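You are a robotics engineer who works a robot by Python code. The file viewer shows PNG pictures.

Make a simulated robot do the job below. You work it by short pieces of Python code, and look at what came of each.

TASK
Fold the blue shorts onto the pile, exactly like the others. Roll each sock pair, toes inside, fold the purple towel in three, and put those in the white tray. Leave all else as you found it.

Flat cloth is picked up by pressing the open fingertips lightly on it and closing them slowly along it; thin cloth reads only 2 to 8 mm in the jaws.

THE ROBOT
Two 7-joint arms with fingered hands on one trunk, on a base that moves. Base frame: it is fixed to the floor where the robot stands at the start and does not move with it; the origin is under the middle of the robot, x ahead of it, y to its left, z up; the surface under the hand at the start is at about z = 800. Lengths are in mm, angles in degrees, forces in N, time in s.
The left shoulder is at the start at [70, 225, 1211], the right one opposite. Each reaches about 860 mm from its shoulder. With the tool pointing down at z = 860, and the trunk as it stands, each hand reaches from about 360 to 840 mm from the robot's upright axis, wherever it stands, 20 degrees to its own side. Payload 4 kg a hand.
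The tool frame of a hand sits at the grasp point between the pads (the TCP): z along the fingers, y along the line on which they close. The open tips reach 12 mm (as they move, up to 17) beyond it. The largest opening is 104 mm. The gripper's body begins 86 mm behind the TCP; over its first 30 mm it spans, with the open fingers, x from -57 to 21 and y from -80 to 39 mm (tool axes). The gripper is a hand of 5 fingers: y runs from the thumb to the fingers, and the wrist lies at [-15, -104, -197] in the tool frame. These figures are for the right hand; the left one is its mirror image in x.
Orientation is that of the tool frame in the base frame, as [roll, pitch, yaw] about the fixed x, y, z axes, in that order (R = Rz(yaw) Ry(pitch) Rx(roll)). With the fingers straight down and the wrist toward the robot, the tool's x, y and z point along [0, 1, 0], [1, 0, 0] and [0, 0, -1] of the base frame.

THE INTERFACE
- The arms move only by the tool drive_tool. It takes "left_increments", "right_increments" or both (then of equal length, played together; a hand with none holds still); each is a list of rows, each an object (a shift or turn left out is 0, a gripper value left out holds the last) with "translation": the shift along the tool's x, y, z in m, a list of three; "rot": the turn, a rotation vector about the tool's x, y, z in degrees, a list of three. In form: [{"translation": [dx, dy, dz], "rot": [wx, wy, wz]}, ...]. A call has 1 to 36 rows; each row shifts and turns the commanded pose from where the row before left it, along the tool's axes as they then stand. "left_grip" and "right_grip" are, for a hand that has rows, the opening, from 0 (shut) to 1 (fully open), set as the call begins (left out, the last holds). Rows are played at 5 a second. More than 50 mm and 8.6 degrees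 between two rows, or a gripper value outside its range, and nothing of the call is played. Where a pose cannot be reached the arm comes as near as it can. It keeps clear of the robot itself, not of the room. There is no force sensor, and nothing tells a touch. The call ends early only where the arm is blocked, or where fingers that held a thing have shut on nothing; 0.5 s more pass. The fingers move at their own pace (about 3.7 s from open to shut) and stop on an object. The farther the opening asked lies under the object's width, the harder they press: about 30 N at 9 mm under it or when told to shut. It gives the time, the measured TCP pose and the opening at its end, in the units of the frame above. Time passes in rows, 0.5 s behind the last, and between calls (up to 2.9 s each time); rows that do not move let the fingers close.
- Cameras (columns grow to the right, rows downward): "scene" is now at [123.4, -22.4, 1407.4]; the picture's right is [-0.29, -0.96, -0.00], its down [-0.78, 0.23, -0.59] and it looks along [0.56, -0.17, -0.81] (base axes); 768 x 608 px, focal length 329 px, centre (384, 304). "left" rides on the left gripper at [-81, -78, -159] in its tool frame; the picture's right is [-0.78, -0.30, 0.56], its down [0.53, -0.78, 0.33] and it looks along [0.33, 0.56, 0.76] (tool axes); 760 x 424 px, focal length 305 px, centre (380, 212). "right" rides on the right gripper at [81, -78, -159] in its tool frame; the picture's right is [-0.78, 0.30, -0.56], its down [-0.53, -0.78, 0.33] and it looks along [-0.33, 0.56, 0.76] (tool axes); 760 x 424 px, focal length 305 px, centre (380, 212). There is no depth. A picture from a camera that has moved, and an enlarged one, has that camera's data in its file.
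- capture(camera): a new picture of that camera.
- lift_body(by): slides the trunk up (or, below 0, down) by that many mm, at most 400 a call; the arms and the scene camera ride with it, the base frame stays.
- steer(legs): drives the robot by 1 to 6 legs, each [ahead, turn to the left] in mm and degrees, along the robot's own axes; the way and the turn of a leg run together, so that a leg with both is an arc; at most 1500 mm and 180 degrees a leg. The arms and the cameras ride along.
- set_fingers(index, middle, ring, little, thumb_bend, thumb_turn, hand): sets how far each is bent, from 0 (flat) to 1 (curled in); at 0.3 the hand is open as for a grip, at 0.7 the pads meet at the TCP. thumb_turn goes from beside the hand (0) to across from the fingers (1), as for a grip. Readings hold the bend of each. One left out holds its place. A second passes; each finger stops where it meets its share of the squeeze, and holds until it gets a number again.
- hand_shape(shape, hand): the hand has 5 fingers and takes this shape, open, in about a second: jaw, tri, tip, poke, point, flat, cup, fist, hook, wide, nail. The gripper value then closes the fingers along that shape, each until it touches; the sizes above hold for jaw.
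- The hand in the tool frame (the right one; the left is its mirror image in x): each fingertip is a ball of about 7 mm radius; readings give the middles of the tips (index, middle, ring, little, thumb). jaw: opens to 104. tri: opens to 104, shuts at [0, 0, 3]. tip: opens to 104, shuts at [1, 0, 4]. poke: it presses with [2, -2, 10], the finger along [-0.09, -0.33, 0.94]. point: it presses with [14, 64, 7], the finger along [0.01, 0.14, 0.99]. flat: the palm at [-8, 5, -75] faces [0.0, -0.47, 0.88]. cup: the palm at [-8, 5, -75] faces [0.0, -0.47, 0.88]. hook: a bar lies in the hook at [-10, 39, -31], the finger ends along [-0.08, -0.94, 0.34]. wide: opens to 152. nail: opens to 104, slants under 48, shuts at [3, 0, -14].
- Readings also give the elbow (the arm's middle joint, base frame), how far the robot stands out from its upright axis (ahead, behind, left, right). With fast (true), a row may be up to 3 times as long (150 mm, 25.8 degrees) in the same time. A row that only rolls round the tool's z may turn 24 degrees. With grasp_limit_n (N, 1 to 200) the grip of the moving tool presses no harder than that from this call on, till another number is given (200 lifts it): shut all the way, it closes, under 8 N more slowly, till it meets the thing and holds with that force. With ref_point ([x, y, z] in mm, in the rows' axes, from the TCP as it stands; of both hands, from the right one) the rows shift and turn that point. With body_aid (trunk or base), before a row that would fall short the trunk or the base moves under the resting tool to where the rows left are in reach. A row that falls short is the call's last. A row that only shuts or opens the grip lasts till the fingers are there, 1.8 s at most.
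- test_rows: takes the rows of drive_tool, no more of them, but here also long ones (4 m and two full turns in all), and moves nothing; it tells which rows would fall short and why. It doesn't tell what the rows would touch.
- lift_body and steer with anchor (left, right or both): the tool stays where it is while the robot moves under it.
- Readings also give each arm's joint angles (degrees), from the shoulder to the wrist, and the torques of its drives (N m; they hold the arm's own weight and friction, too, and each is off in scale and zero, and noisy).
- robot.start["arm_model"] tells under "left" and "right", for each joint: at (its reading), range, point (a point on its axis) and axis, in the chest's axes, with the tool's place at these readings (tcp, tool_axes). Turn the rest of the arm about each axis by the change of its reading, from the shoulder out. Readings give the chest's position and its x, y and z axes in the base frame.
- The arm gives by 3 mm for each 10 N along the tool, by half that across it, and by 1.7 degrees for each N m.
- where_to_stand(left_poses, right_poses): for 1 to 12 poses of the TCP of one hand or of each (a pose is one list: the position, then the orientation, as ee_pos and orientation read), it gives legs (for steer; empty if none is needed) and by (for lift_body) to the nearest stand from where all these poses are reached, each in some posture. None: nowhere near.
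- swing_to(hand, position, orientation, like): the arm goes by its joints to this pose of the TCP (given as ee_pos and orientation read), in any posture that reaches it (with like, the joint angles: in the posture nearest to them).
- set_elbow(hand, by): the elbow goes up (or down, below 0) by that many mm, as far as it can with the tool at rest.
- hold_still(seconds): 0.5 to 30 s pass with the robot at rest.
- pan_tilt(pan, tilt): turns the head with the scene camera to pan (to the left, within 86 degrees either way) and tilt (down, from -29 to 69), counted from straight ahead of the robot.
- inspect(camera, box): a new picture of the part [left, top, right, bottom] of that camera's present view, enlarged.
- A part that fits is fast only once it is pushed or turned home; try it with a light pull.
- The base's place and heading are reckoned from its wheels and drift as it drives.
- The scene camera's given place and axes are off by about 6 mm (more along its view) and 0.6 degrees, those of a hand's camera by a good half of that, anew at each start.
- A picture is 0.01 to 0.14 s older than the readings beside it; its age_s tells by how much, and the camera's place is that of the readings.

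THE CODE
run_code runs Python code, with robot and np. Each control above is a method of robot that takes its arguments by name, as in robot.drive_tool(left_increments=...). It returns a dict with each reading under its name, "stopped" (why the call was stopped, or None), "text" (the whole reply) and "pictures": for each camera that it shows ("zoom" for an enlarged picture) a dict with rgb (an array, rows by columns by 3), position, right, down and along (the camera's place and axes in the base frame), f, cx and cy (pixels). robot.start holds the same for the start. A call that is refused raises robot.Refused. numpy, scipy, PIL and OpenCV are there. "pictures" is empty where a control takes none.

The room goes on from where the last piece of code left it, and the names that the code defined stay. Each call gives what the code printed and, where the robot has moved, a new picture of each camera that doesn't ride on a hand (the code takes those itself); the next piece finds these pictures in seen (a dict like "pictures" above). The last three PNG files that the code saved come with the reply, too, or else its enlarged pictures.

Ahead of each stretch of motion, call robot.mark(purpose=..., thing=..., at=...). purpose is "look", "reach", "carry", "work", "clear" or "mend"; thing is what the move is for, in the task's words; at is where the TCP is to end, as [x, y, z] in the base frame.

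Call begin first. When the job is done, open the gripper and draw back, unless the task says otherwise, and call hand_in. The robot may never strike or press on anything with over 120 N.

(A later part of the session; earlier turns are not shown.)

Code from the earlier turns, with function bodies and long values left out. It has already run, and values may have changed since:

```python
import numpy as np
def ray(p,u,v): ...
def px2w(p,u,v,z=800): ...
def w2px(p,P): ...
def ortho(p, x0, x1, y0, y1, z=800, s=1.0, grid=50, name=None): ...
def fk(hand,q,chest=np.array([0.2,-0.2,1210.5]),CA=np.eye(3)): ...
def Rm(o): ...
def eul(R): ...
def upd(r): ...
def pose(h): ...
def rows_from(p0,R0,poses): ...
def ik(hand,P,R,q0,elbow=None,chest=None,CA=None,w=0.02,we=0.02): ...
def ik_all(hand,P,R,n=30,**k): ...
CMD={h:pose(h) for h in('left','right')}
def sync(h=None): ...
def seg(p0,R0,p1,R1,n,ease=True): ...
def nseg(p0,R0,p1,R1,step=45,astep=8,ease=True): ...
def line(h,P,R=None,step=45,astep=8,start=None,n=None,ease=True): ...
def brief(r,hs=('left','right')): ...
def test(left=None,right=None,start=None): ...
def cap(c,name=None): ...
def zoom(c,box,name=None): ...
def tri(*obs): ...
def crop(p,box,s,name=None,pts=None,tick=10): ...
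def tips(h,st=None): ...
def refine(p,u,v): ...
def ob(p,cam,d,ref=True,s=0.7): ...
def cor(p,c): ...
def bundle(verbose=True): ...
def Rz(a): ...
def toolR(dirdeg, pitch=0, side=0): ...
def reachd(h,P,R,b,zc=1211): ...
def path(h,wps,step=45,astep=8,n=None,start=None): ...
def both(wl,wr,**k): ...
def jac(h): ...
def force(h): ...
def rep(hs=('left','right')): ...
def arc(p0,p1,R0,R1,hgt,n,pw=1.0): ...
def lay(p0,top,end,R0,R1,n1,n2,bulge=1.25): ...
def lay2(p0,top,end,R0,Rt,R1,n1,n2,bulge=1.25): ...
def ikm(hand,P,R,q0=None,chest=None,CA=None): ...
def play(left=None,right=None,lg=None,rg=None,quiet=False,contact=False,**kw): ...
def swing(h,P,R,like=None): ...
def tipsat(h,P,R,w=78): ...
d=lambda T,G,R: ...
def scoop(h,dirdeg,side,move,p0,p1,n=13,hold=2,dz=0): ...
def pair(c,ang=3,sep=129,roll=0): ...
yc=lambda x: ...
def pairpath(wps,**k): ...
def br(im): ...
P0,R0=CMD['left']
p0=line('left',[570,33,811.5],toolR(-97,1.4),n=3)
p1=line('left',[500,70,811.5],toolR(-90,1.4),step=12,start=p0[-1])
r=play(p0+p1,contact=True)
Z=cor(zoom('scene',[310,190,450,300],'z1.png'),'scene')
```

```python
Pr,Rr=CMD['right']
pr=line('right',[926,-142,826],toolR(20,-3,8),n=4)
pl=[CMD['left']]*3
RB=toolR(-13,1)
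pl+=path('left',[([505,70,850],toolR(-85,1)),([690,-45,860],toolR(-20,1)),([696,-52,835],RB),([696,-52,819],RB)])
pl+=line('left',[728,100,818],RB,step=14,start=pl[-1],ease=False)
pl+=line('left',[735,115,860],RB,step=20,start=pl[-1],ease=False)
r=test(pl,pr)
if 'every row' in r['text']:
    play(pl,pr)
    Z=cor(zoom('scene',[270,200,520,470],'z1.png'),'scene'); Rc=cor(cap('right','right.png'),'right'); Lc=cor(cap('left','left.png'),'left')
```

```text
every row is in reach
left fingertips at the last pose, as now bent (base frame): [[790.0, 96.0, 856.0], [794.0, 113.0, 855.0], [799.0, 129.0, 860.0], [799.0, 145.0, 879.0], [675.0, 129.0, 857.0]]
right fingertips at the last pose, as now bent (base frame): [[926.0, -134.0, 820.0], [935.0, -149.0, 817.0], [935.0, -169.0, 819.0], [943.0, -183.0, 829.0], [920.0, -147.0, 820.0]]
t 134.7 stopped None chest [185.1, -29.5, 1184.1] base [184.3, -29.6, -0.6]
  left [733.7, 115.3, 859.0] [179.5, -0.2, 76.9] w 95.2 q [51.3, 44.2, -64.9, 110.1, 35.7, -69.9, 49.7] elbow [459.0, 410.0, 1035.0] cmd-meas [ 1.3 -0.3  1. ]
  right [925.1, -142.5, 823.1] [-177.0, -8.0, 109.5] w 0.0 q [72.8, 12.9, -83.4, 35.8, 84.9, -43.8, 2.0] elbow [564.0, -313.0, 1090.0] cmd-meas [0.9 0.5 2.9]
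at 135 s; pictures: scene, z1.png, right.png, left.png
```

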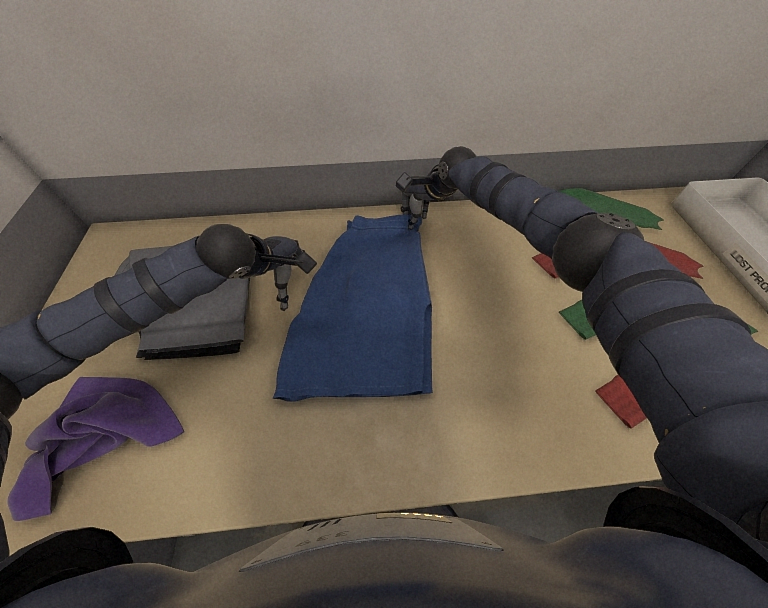

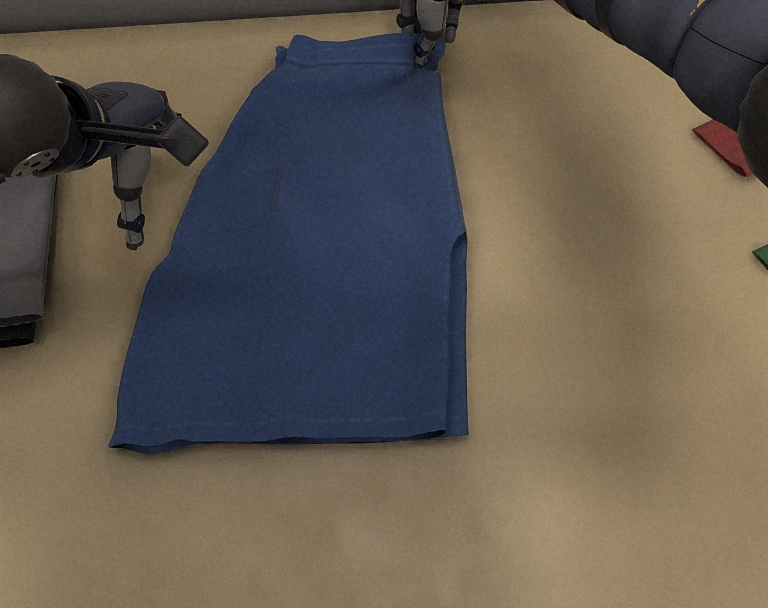

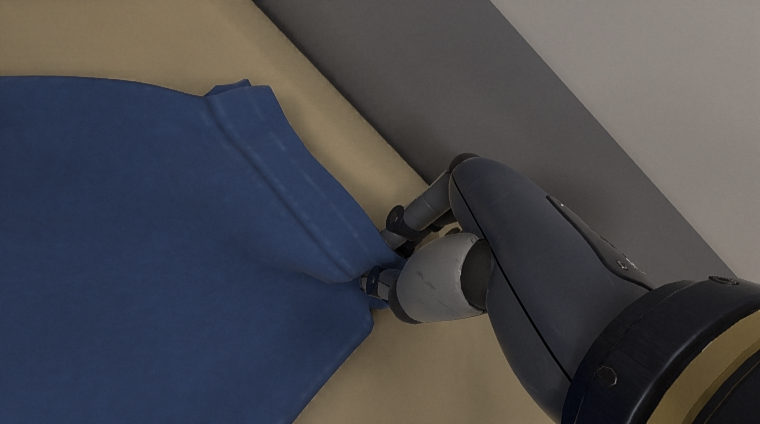

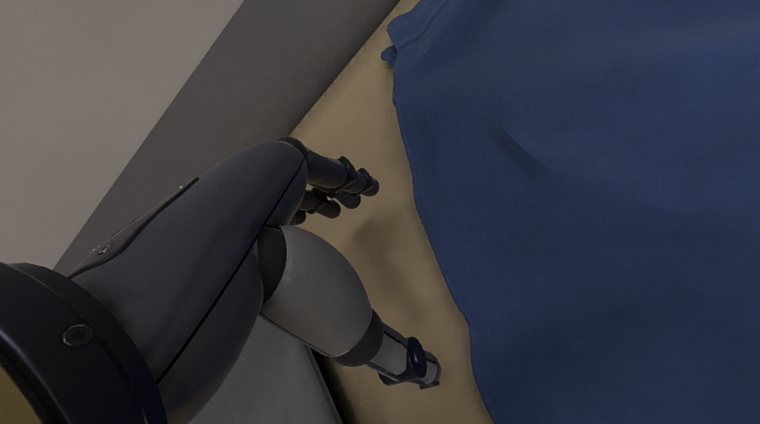

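```python
Zw=cor(zoom('scene',[320,190,440,280],'z1.png'),'scene')
ortho(Z,420,1030,-240,200,z=808,s=1.6,name='o.png');
ortho(Rc,860,1030,-200,80,z=812,s=3.5,grid=20,name='o2.png');
print(tri((Rc,269,86),(Z,296,36)),tri((Rc,247,79),(Z,279,46)))
```

```text
(array([954.1, -13.7, 833.2]), np.float64(0.2)) (array([955.3,   6.2, 818.7]), np.float64(0.0))
at 137 s; pictures: z1.png, o.png, o2.png
```

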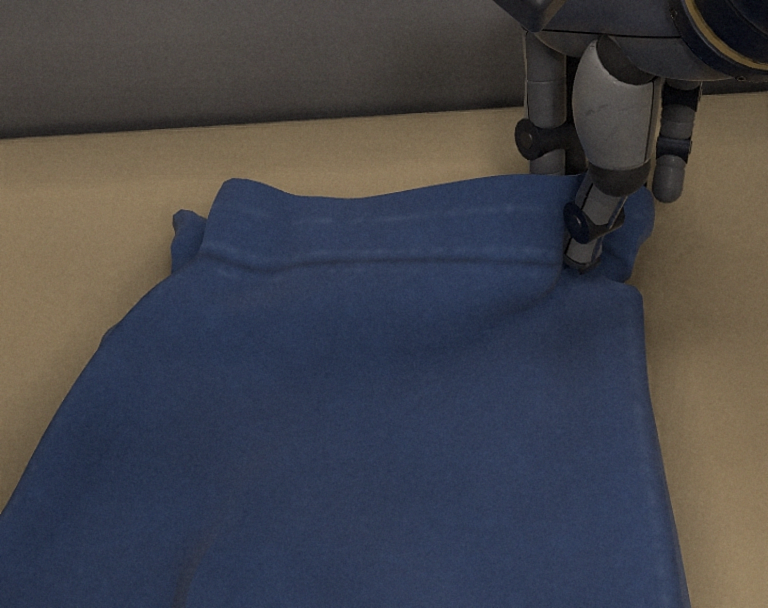

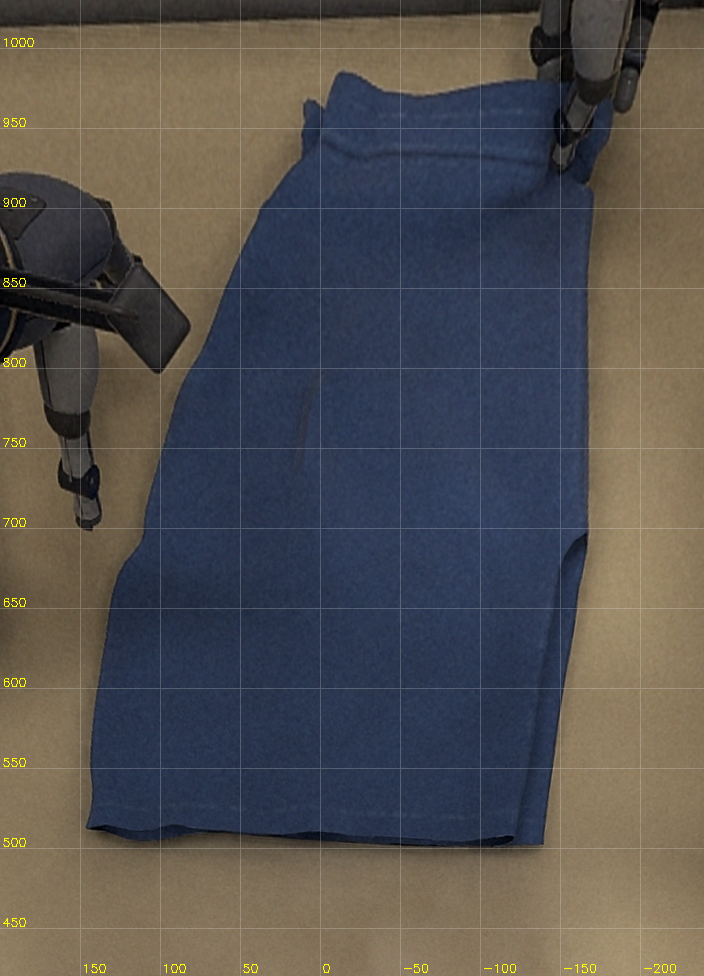

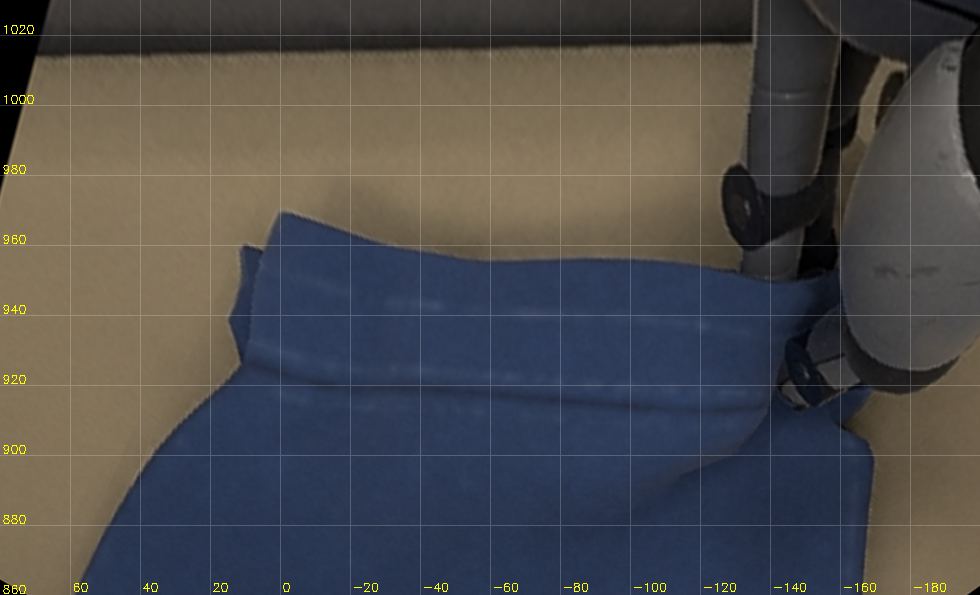

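```python
RLw=toolR(-26,-2,-8); GLw=np.array([937,-36,812.])
print(tipsat('left',GLw,RLw,60))
pl=path('left',[([925,-25,880],toolR(-26,4,-8)),(GLw+[0,0,30],RLw),(GLw,RLw)],step=35)
r=test(pl); print(ikm('left',GLw,RLw))
```

```text
[[967.5 -58.2 807.4]
 [974.8 -43.  804.9]
 [982.3 -27.8 806.9]
 [990.3 -12.4 818.6]
 [903.2 -20.  810. ]]
left hand would fall short: row 11, 12 (row 11: the arm is stretched; short by 11.0 mm and 1.0 degrees; the last pose is in reach with the trunk moved by -50.0 mm; with body_aid the robot looks for a place from which the rows are in reach)
left fingertips at the last pose, as now bent (base frame): [[985.0, -66.0, 804.0], [994.0, -52.0, 801.0], [1002.0, -36.0, 803.0], [1008.0, -19.0, 819.0], [883.0, -10.0, 810.0]]
(array([ 73.3,  -9.4, -84.1,   7.2,  95.8, -40.4, -14.5]), np.float64(7.3), array([ 565.9,  118.7, 1093.8]), 5)
at 140 s; pictures: scene
```

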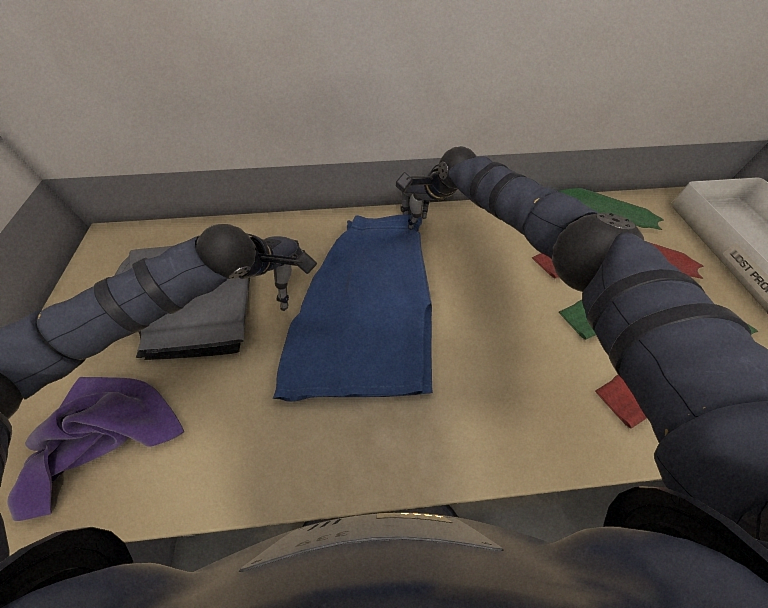

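```python
for d_,p_,x_ in [(-24,0,933),(-24,1,933),(-22,1.5,933)]:
    RLw=toolR(d_,p_,-8); GLw=np.array([x_,-35,812.])
    pl=path('left',[([915,-22,880],toolR(d_,5,-8)),(GLw+[0,0,30],RLw),(GLw,RLw)],step=35)
    r=test(pl); print(ikm('left',GLw,RLw)); print(tipsat('left',GLw,RLw,56)[[0,1,4]])
    if 'every row' in r['text']: break
```

```text
every row is in reach
left fingertips at the last pose, as now bent (base frame): [[982.0, -64.0, 806.0], [991.0, -49.0, 803.0], [998.0, -33.0, 805.0], [1003.0, -15.0, 821.0], [878.0, -11.0, 808.0]]
(array([ 72.3,  -8. , -78.5,  10.4,  87.6, -39.4, -10.3]), np.float64(0.2), array([ 566.6,  126.9, 1089.6]), 8)
[[962.6 -55.3 808.7]
 [969.4 -40.  806.2]
 [900.6 -21.1 808.7]]
at 142 s; pictures: scene
```

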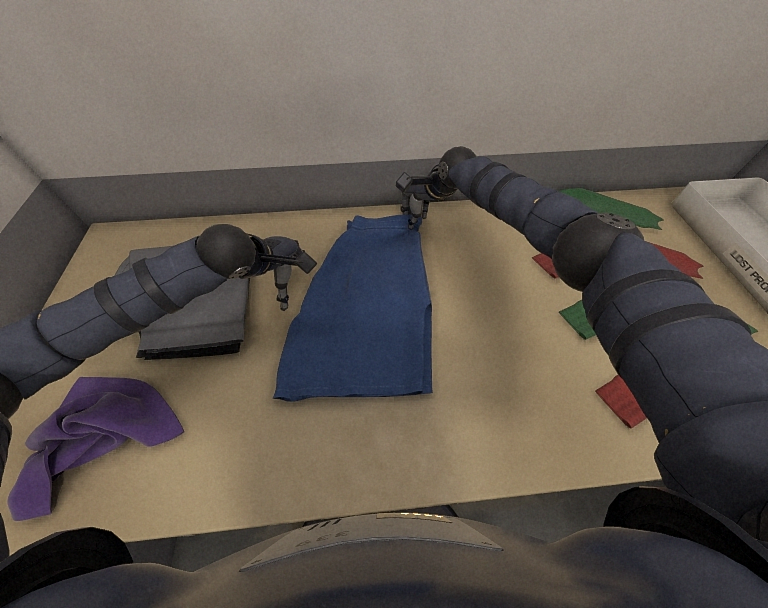

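```python
robot.mark(purpose='reach',thing='blue shorts',at=GLw.tolist())
play(pl,lg=0.6,contact=True); rep(('left',))
Rc=cor(zoom('right',[100,0,440,300],'right.png'),'right')
```

```text
t 144.6 stopped None chest [184.2, -29.4, 1184.9] base [184.3, -29.6, -0.6]
  left [931.2, -35.8, 814.0] [-179.6, 7.8, 66.2] w 61.2 q [72.4, -11.1, -60.5, 4.7, 72.5, -40.6, -14.3] elbow [565.0, 111.0, 1097.0] cmd-meas [ 1.8  0.8 -2. ]
left z [931.2, -35.8, 814.0] d [-1.8 -0.8  2. ] F [ 3.3 -4.2  2.3] w 61.2 tips [[-6.6, 38.1, 3.8], [10.3, 39.4, 3.9], [-0.4, -39.1, 3.2]]
at 145 s; pictures: scene, right.png
```

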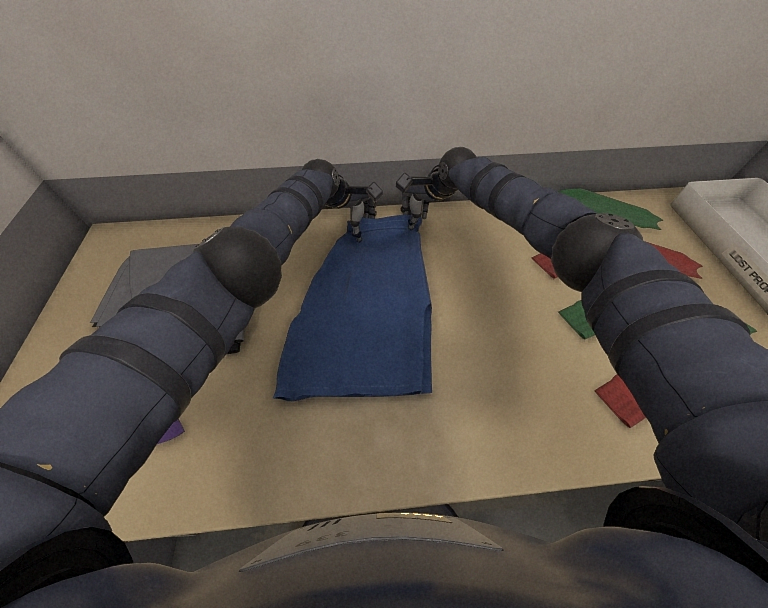

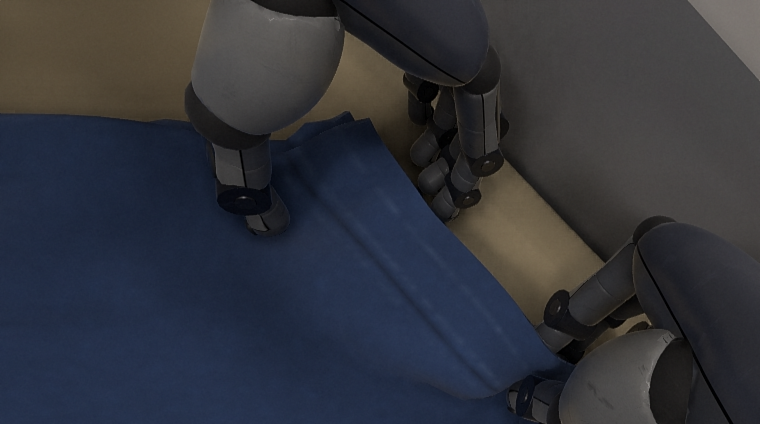

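```python
robot.mark(purpose='work',thing='blue shorts',at=[480,-30,850])
play(scoop('left',-24,-8,-22,0,-5,n=10,hold=2),lg=0,quiet=True,contact=True); rep(('left',))
Rc=cor(zoom('right',[100,0,440,300],'right.png'),'right'); cap('left','left.png');
```

```text
left z [913.9, -28.3, 815.1] d [ 1.  -2.2  3.1] F [-1.2 -4.1  6.1] w 2.2 tips [[-7.0, 9.0, 4.9], [11.6, 5.5, 4.9], [-1.4, -16.6, 3.8]]
at 148 s; pictures: scene, right.png, left.png
```

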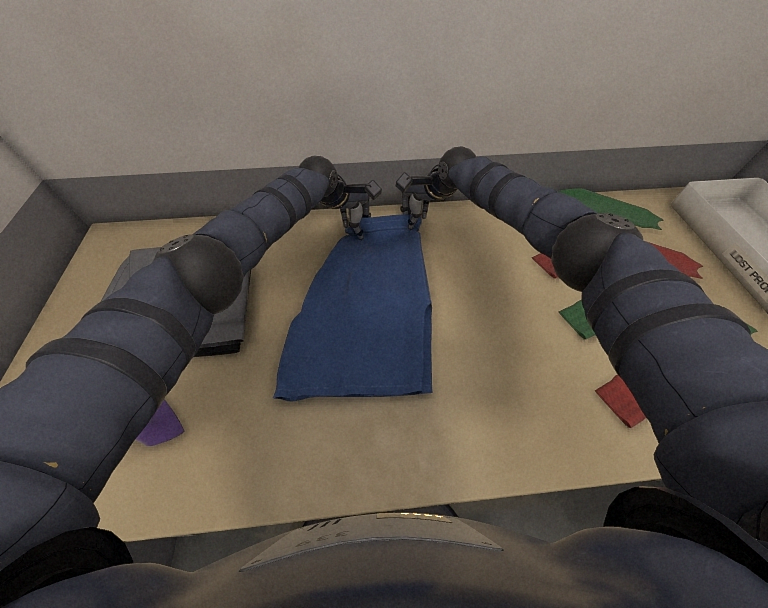

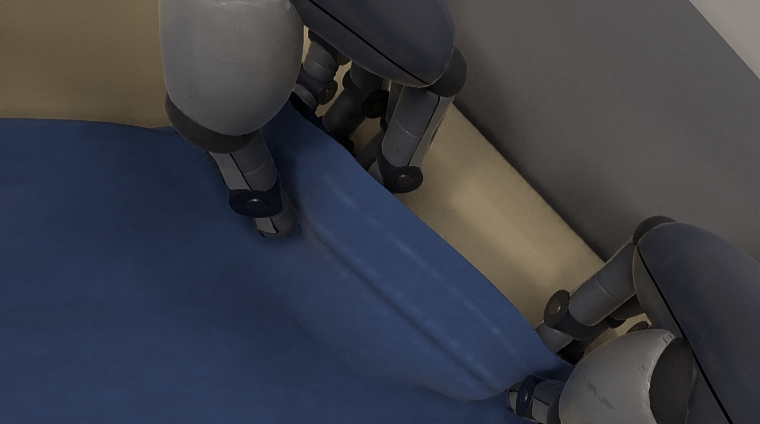

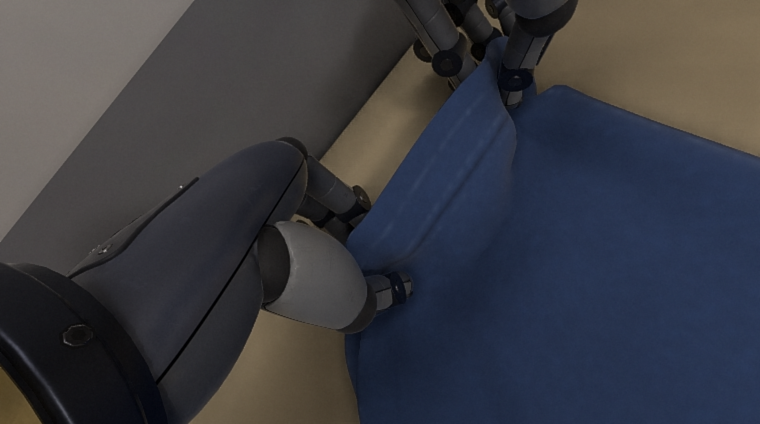

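```python
def two(wps,**k):
    wl=[];wr=[]
    for x,z,pit,dy in wps:
        wl.append(([x+2,-26+dy,z],toolR(-24,pit,-8))); wr.append(([x-2,-143+dy,z],toolR(20,pit,8)))
    return both(wl,wr,**k)
pl,pr=two([(905,860,3,0),(865,900,12,1),(790,920,22,2)],step=25)
r=test(pl,pr)
if 'every row' in r['text']:
    play(pl,pr)
    Z=cor(zoom('scene',[270,200,520,470],'z1.png'),'scene'); Rc=cor(cap('right','right.png'),'right'); Lc=cor(cap('left','left.png'),'left')
```

```text
every row is in reach
left fingertips at the last pose, as now bent (base frame): [[796.0, -35.0, 917.0], [803.0, -17.0, 915.0], [804.0, 0.0, 914.0], [809.0, 16.0, 924.0], [783.0, -23.0, 911.0]]
right fingertips at the last pose, as now bent (base frame): [[789.0, -132.0, 916.0], [799.0, -147.0, 915.0], [799.0, -167.0, 913.0], [803.0, -183.0, 923.0], [784.0, -146.0, 911.0]]
t 150.3 stopped None chest [185.2, -29.6, 1185.0] base [184.3, -29.6, -0.6]
  left [791.7, -24.2, 918.1] [158.2, 7.1, 63.2] w 0.0 q [61.5, 33.4, -75.9, 102.6, 24.5, -47.5, 59.6] elbow [512.9, 358.0, 1053.0] cmd-meas [0.3 0.2 1.9]
  right [788.0, -141.7, 917.3] [158.1, -7.2, 112.7] w 0.0 q [64.0, 48.0, -79.7, 107.5, 27.2, -39.9, 61.6] elbow [464.0, -489.0, 1085.0] cmd-meas [0.  0.7 2.7]
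at 150 s; pictures: scene, z1.png, right.png, left.png
```

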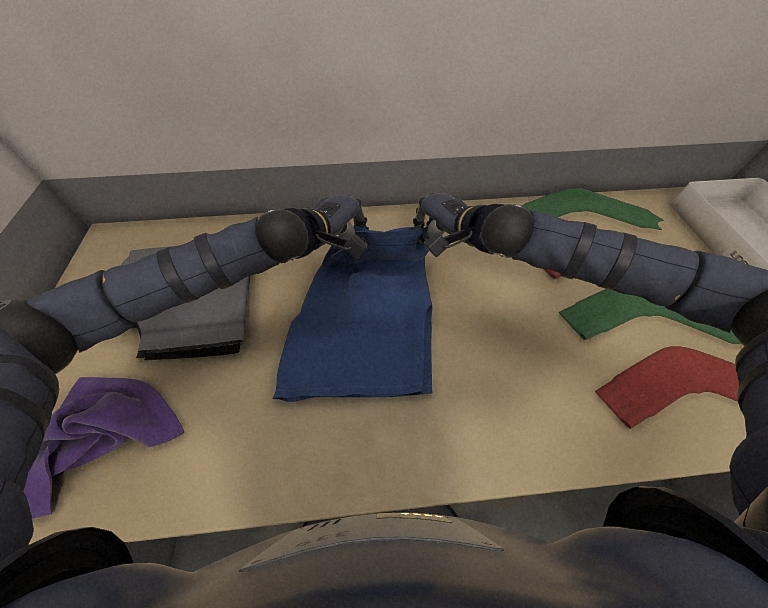

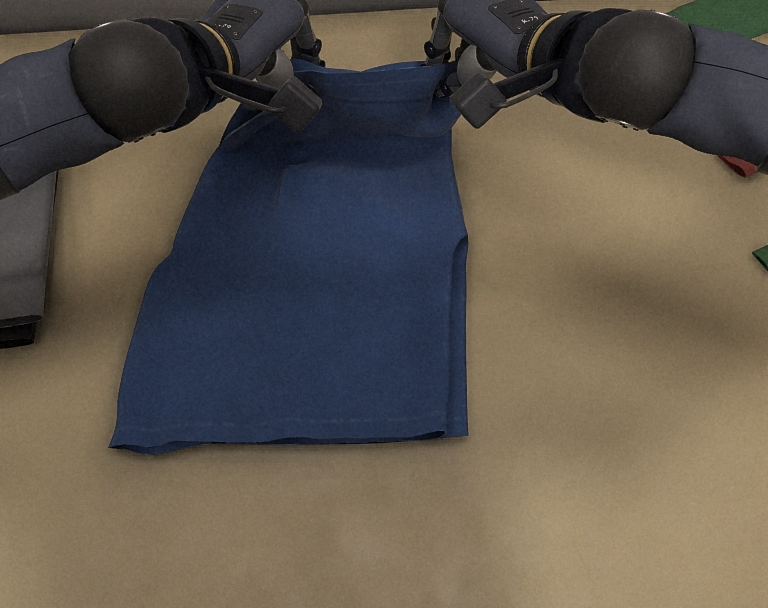

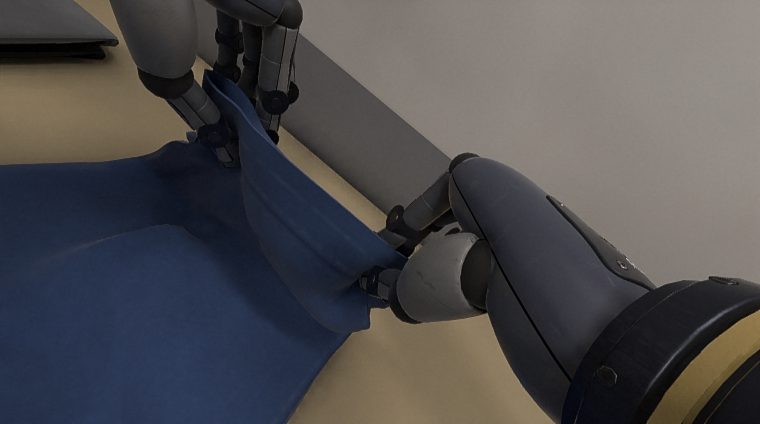

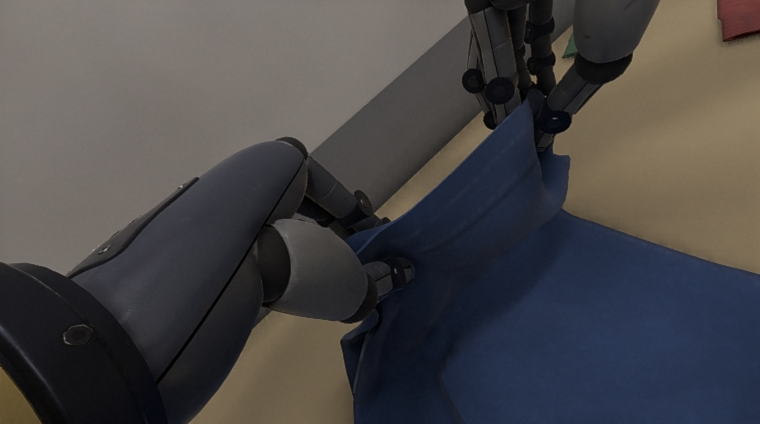

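```python
r=upd(robot.steer(legs=[[-170,0]])); sync(); brief(r)
Z=cor(zoom('scene',[270,170,520,400],'z1.png'),'scene'); Rc=cor(cap('right','right.png'),'right'); Lc=cor(cap('left','left.png'),'left')
ortho(Z,380,830,-240,200,z=806,s=1.8,name='o.png');
```

```text
t 152.5 stopped None chest [15.1, -27.6, 1185.0] base [13.5, -26.2, -0.8]
  left [621.4, -24.9, 916.8] [158.4, 7.1, 63.0] w 0.0 q [61.5, 33.4, -75.9, 102.5, 24.6, -47.5, 59.5] elbow [343.0, 358.0, 1053.0] cmd-meas [0. 0. 0.]
  right [617.0, -142.1, 916.5] [158.3, -7.2, 112.4] w 0.0 q [64.1, 48.1, -79.8, 107.5, 27.4, -39.9, 61.5] elbow [290.0, -489.0, 1085.0] cmd-meas [0. 0. 0.]
at 152 s; pictures: scene, right.png, left.png, o.png
```

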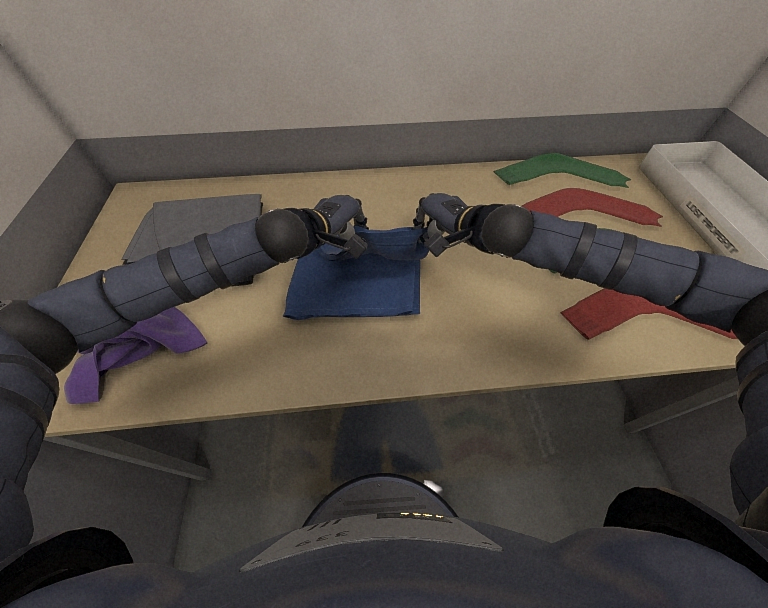

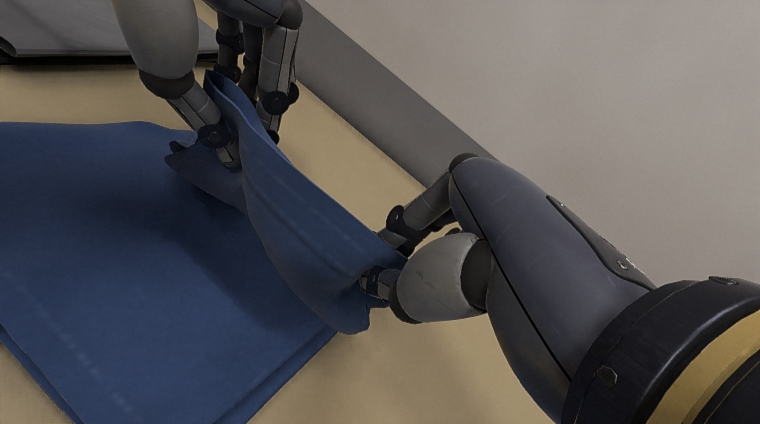

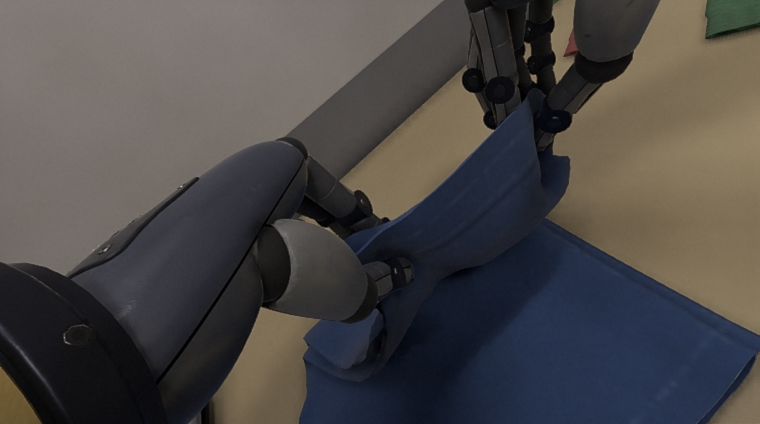

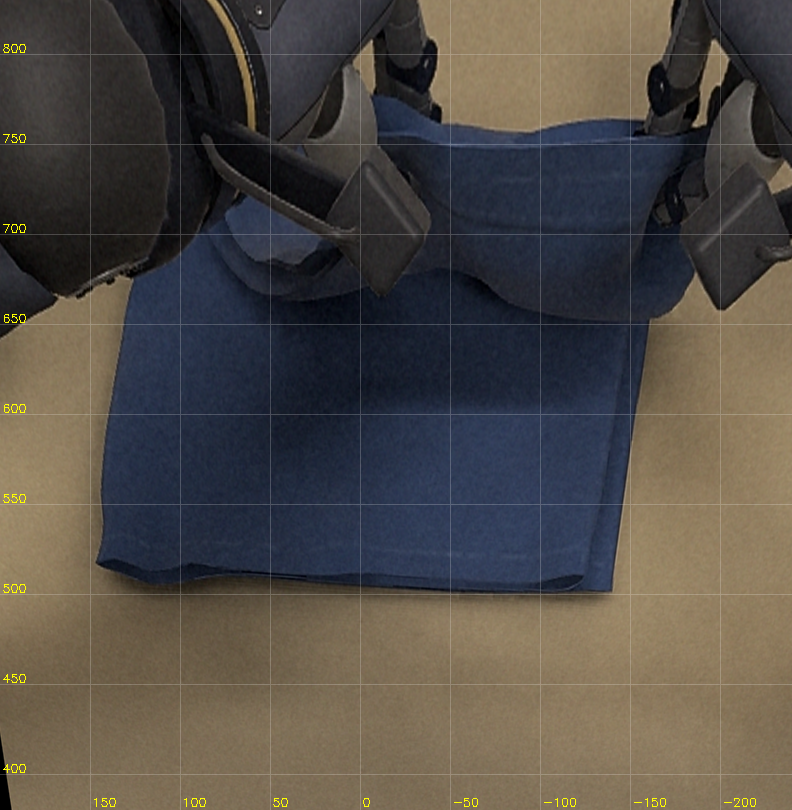

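```python
def two(wps,**k):
    wl=[];wr=[]
    for x,z,pit,dl,dr in wps:
        wl.append(([x+4,-25+dl,z],toolR(-24,pit,-8))); wr.append(([x-4,-142+dr,z],toolR(20,pit,8)))
    return both(wl,wr,**k)
pl,pr=two([(540,905,28,7,1),(484,852,34,11,3)],step=20)
r=test(pl,pr)
if 'every row' in r['text']:
    play(pl,pr)
    Z=cor(zoom('scene',[270,190,520,400],'z1.png'),'scene'); Rc=cor(cap('right','right.png'),'right'); Lc=cor(cap('left','left.png'),'left')
```

```text
every row is in reach
left fingertips at the last pose, as now bent (base frame): [[493.0, -25.0, 853.0], [497.0, -9.0, 850.0], [501.0, 11.0, 849.0], [504.0, 27.0, 859.0], [480.0, -17.0, 846.0]]
right fingertips at the last pose, as now bent (base frame): [[480.0, -130.0, 852.0], [490.0, -145.0, 852.0], [491.0, -164.0, 849.0], [493.0, -181.0, 859.0], [476.0, -143.0, 846.0]]
t 155.1 stopped None chest [13.8, -27.5, 1185.8] base [13.5, -26.2, -0.8]
  left [486.9, -14.4, 852.1] [145.7, 6.8, 61.6] w 0.0 q [31.2, 41.4, -73.1, 121.9, -22.2, -46.9, 78.0] elbow [230.0, 398.0, 966.0] cmd-meas [ 1.1  0.4 -0.1]
  right [478.5, -139.0, 852.9] [145.6, -6.4, 114.6] w 0.0 q [27.7, 56.4, -70.3, 126.1, -27.2, -39.7, 87.4] elbow [175.0, -519.0, 1013.0] cmd-meas [ 1.5  0.  -0.9]
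at 155 s; pictures: scene, z1.png, right.png, left.png
```

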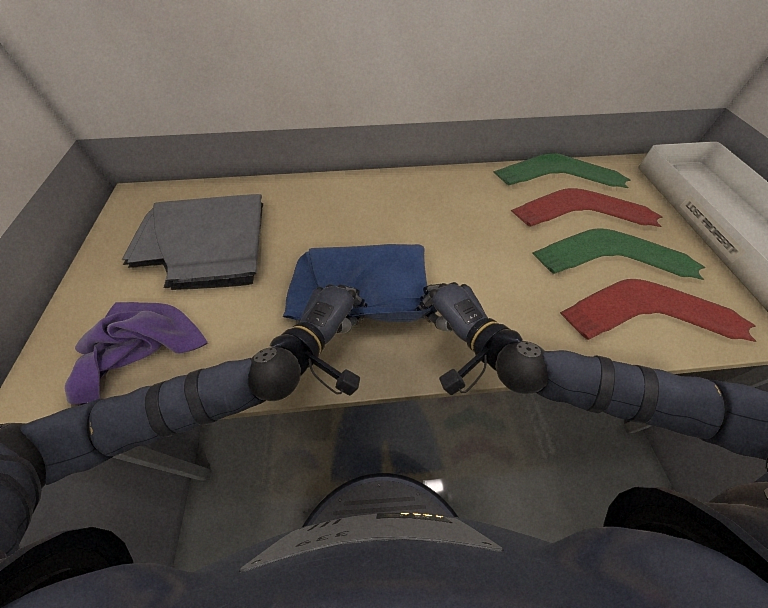

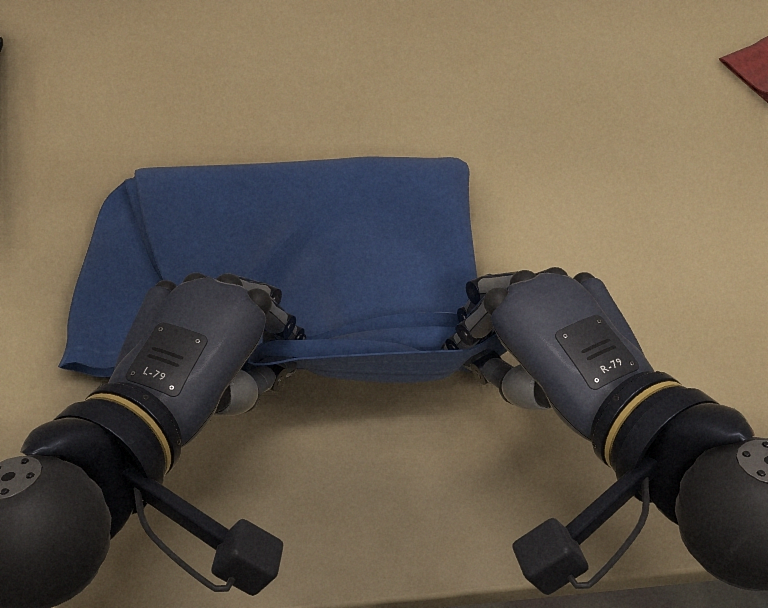

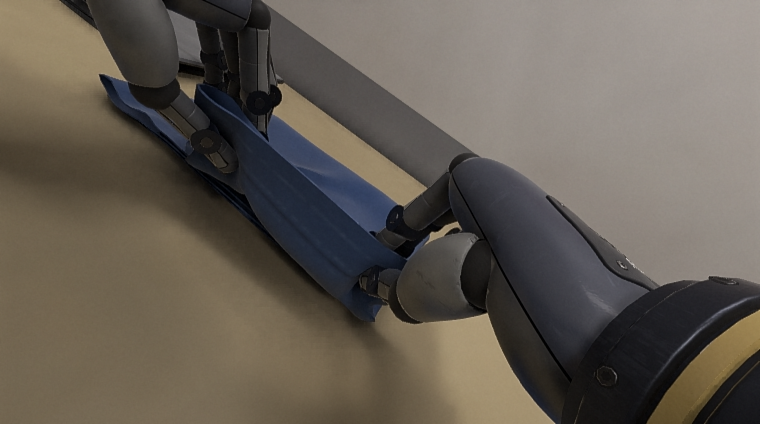

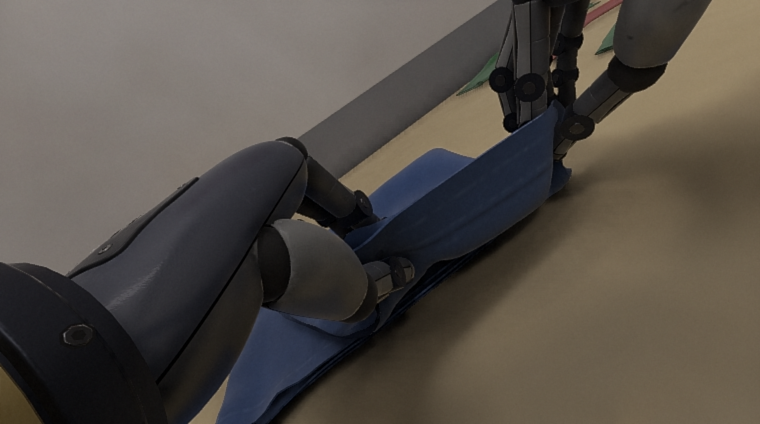

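```python
Zp=cor(zoom('scene',[110,185,280,300],'z2.png'),'scene')
print('pile: far-left',px2w(Zp,197,102,828),)
print('blue fold far L',px2w(Z,137,169,826),'far R',px2w(Z,463,160,826),'hem corner',px2w(Z,60,367,810))
ortho(Z,380,830,-240,200,z=822,s=1.8,name='o.png');
ortho(Zp,550,1000,150,590,z=824,s=1.8,name='o2.png');
```

```text
pile: far-left [899.6 515.  828. ]
blue fold far L [688.8  96.3 826. ] far R [ 679.8 -167.7  826. ] hem corner [513.5 144.9 810. ]
at 155 s; pictures: z2.png, o.png, o2.png
```

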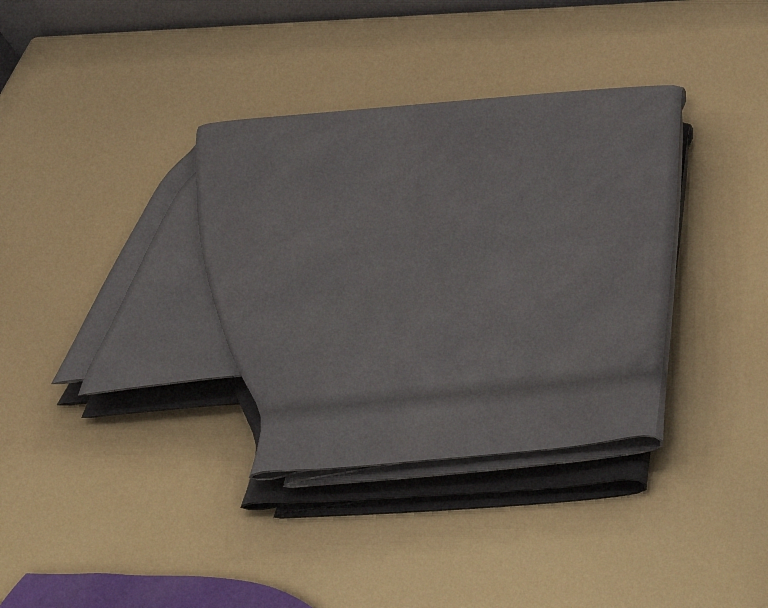

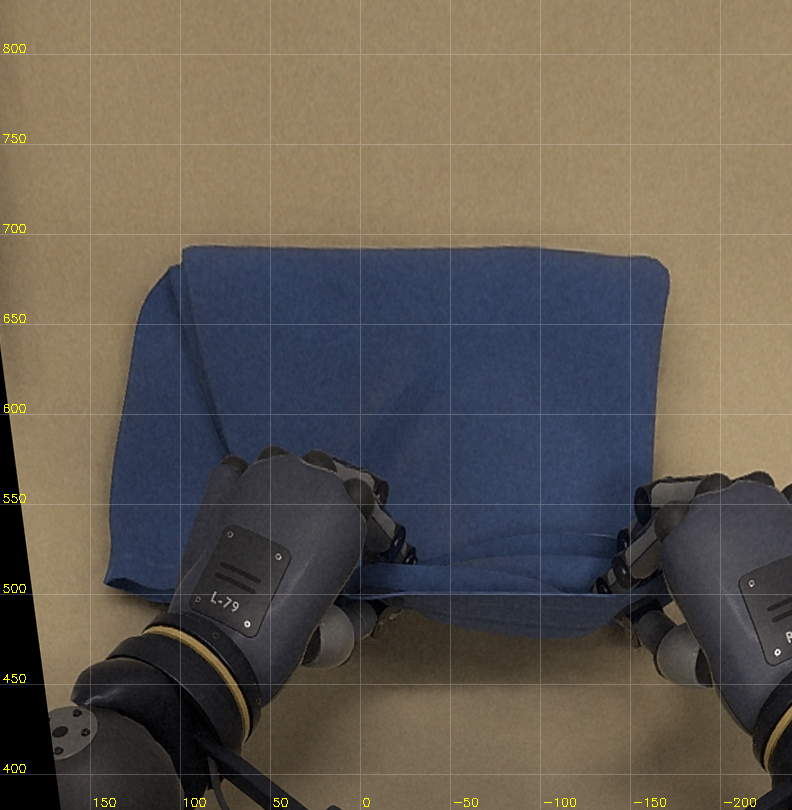

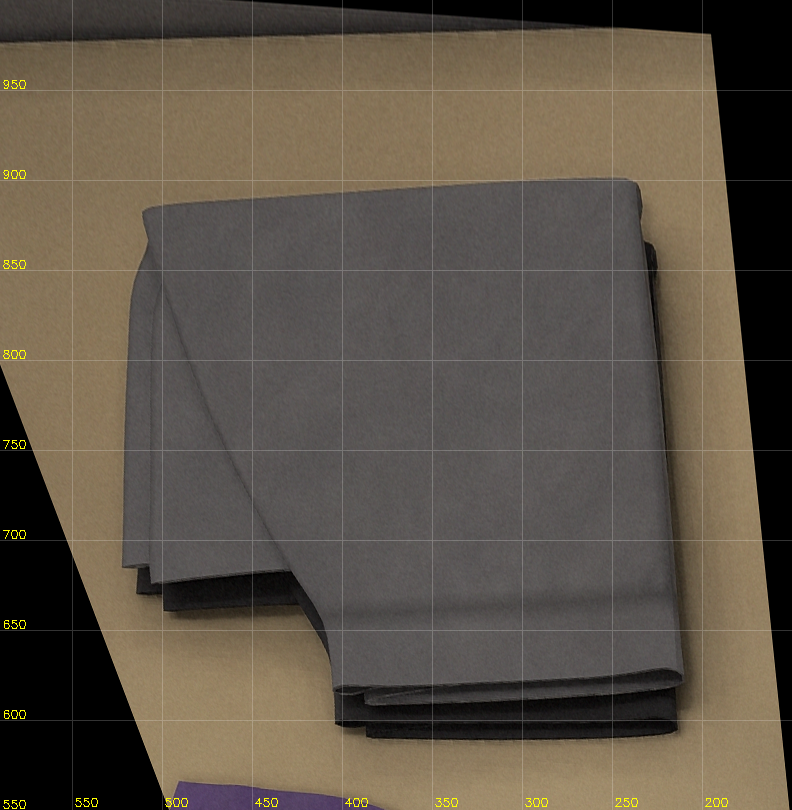

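```python
pl,pr=two([(479,841,42,11,3)],step=10)
play(pl,pr,quiet=True)
robot.mark(purpose='clear',thing='blue shorts',at=[420,-14,880])
a,b=two([(479,841,42,11,3)]); pl=[a[-1]]*3;pr=[b[-1]]*3
a,b=two([(440,838,35,14,0),(415,845,25,18,-3),(425,900,12,25,-5)],step=20); pl+=a;pr+=b
r=test(pl,pr)
if 'every row' in r['text']:
    play(pl,pr,lg=0.5,rg=0.5)
    Z=cor(zoom('scene',[270,210,470,380],'z1.png'),'scene'); Rc=cor(cap('right','right.png'),'right'); Lc=cor(cap('left','left.png'),'left')
```

```text
every row is in reach
left fingertips at the last pose, as now bent (base frame): [[434.0, -11.0, 898.0], [436.0, 5.0, 895.0], [440.0, 25.0, 897.0], [447.0, 40.0, 907.0], [419.0, -2.0, 897.0]]
right fingertips at the last pose, as now bent (base frame): [[420.0, -138.0, 898.0], [431.0, -153.0, 897.0], [430.0, -173.0, 897.0], [436.0, -189.0, 907.0], [415.0, -152.0, 896.0]]
t 159.6 stopped None chest [13.9, -27.5, 1185.6] base [13.4, -26.2, -0.8]
  left [427.4, -0.2, 900.2] [167.8, 7.9, 64.2] w 52.0 q [44.3, 41.5, -70.9, 136.4, 17.4, -73.1, 64.8] elbow [276.0, 399.0, 1004.0] cmd-meas [ 1.6  0.2 -0.2]
  right [420.5, -147.3, 900.5] [167.8, -7.7, 111.7] w 52.5 q [44.7, 60.1, -71.3, 141.4, 20.0, -61.4, 67.3] elbow [208.0, -532.0, 1062.0] cmd-meas [ 0.5  0.3 -0.5]
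at 160 s; pictures: scene, z1.png, right.png, left.png
```

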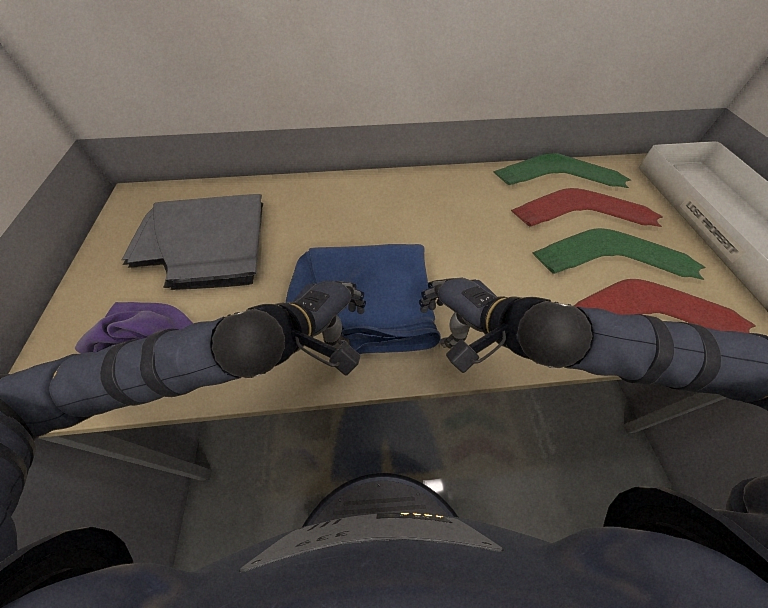

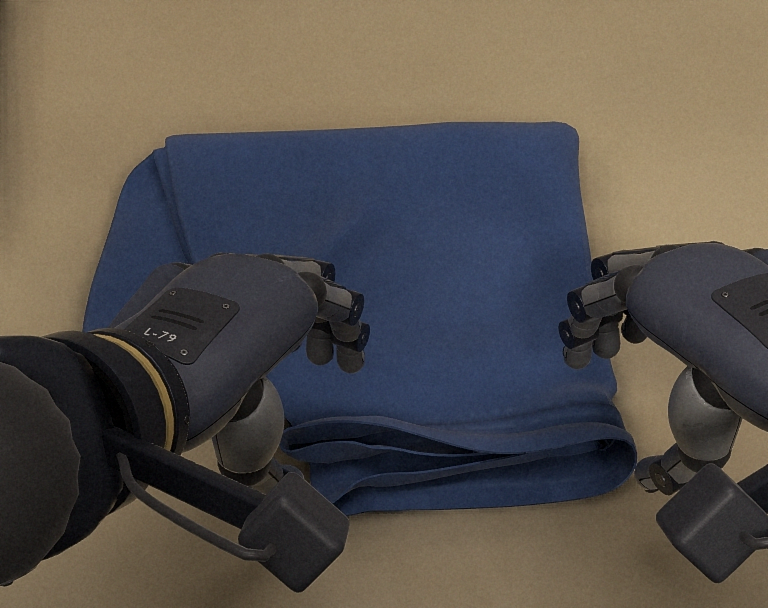

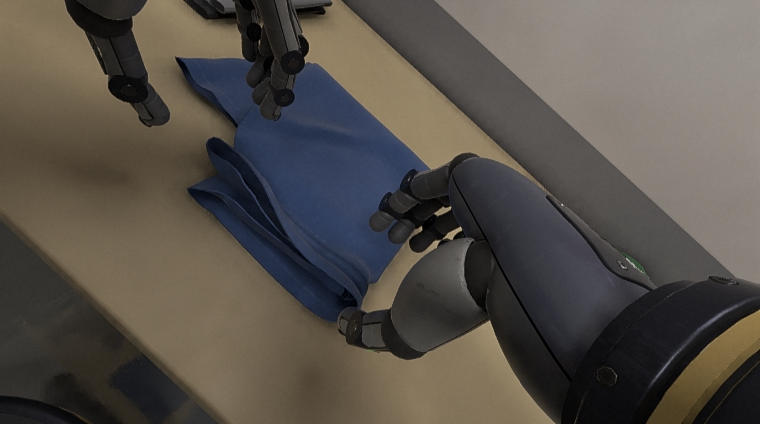

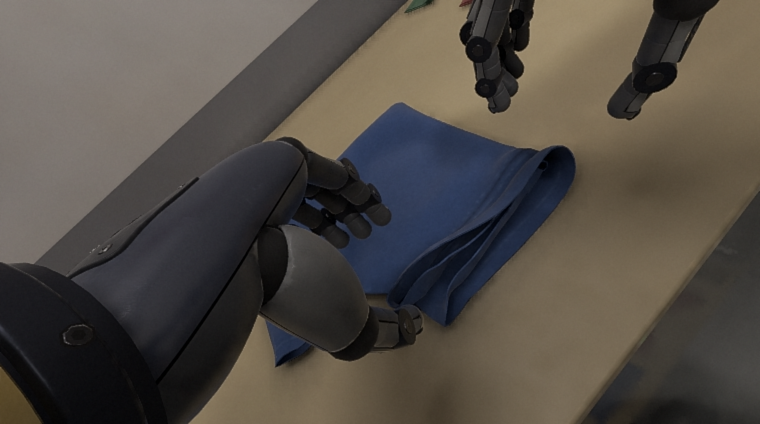

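```python
robot.mark(purpose='work',thing='blue shorts',at=[375,-12,826])
def two(wps,**k):
    wl=[];wr=[]
    for x,z,pit,yl,yr in wps:
        wl.append(([x+2,yl,z],toolR(-24,pit,-8))); wr.append(([x-2,yr,z],toolR(20,pit,8)))
    return both(wl,wr,**k)
pl,pr=two([(472,885,-8,-8,-128),(474,838,-12,-10,-124)],step=25)
for h,T in(('left',pl),('right',pr)): CMDs=None
a,b=[],[]
for x,z in [(464,834),(453,829),(442,826),(431,825),(420,824.5),(409,824.5),(398,824.5),(387,825),(378,830)]:
    a.append((np.array([x+2,-10,z]),toolR(-24,-12,-8)));b.append((np.array([x-2,-124,z]),toolR(20,-12,8)))
print(tipsat('left',*a[4],52))
r=test(pl+a,pr+b)
if 'every row' in r['text']:
    play(pl+a,pr+b,contact=True)
    Z=cor(zoom('scene',[270,210,470,380],'z1.png'),'scene'); Rc=cor(cap('right','right.png'),'right'); Lc=cor(cap('left','left.png'),'left')
```

```text
[[448.5 -28.9 814.3]
 [454.8 -13.4 811.9]
 [462.1   2.  813.8]
 [471.4  16.8 825.3]
 [391.4   3.1 828.2]]
every row is in reach
left fingertips at the last pose, as now bent (base frame): [[405.0, -29.0, 821.0], [412.0, -13.0, 818.0], [420.0, 2.0, 820.0], [430.0, 15.0, 829.0], [348.0, 4.0, 835.0]]
right fingertips at the last pose, as now bent (base frame): [[403.0, -107.0, 820.0], [408.0, -123.0, 818.0], [415.0, -138.0, 820.0], [423.0, -153.0, 829.0], [342.0, -136.0, 835.0]]
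t 163.0 stopped None chest [13.8, -27.5, 1184.9] base [13.4, -26.2, -0.8]
  left [378.6, -9.5, 830.4] [-168.0, 7.6, 67.5] w 52.0 q [46.0, 33.1, -75.0, 126.7, 35.2, -83.7, 64.0] elbow [299.0, 358.0, 990.0] cmd-meas [ 1.4 -0.5 -0.4]
  right [374.5, -124.9, 830.0] [-168.3, -7.8, 108.4] w 52.5 q [49.2, 48.1, -78.4, 132.4, 38.0, -74.7, 65.1] elbow [258.0, -488.0, 1034.0] cmd-meas [1.5 0.9 0. ]
at 163 s; pictures: scene, z1.png, right.png, left.png
```

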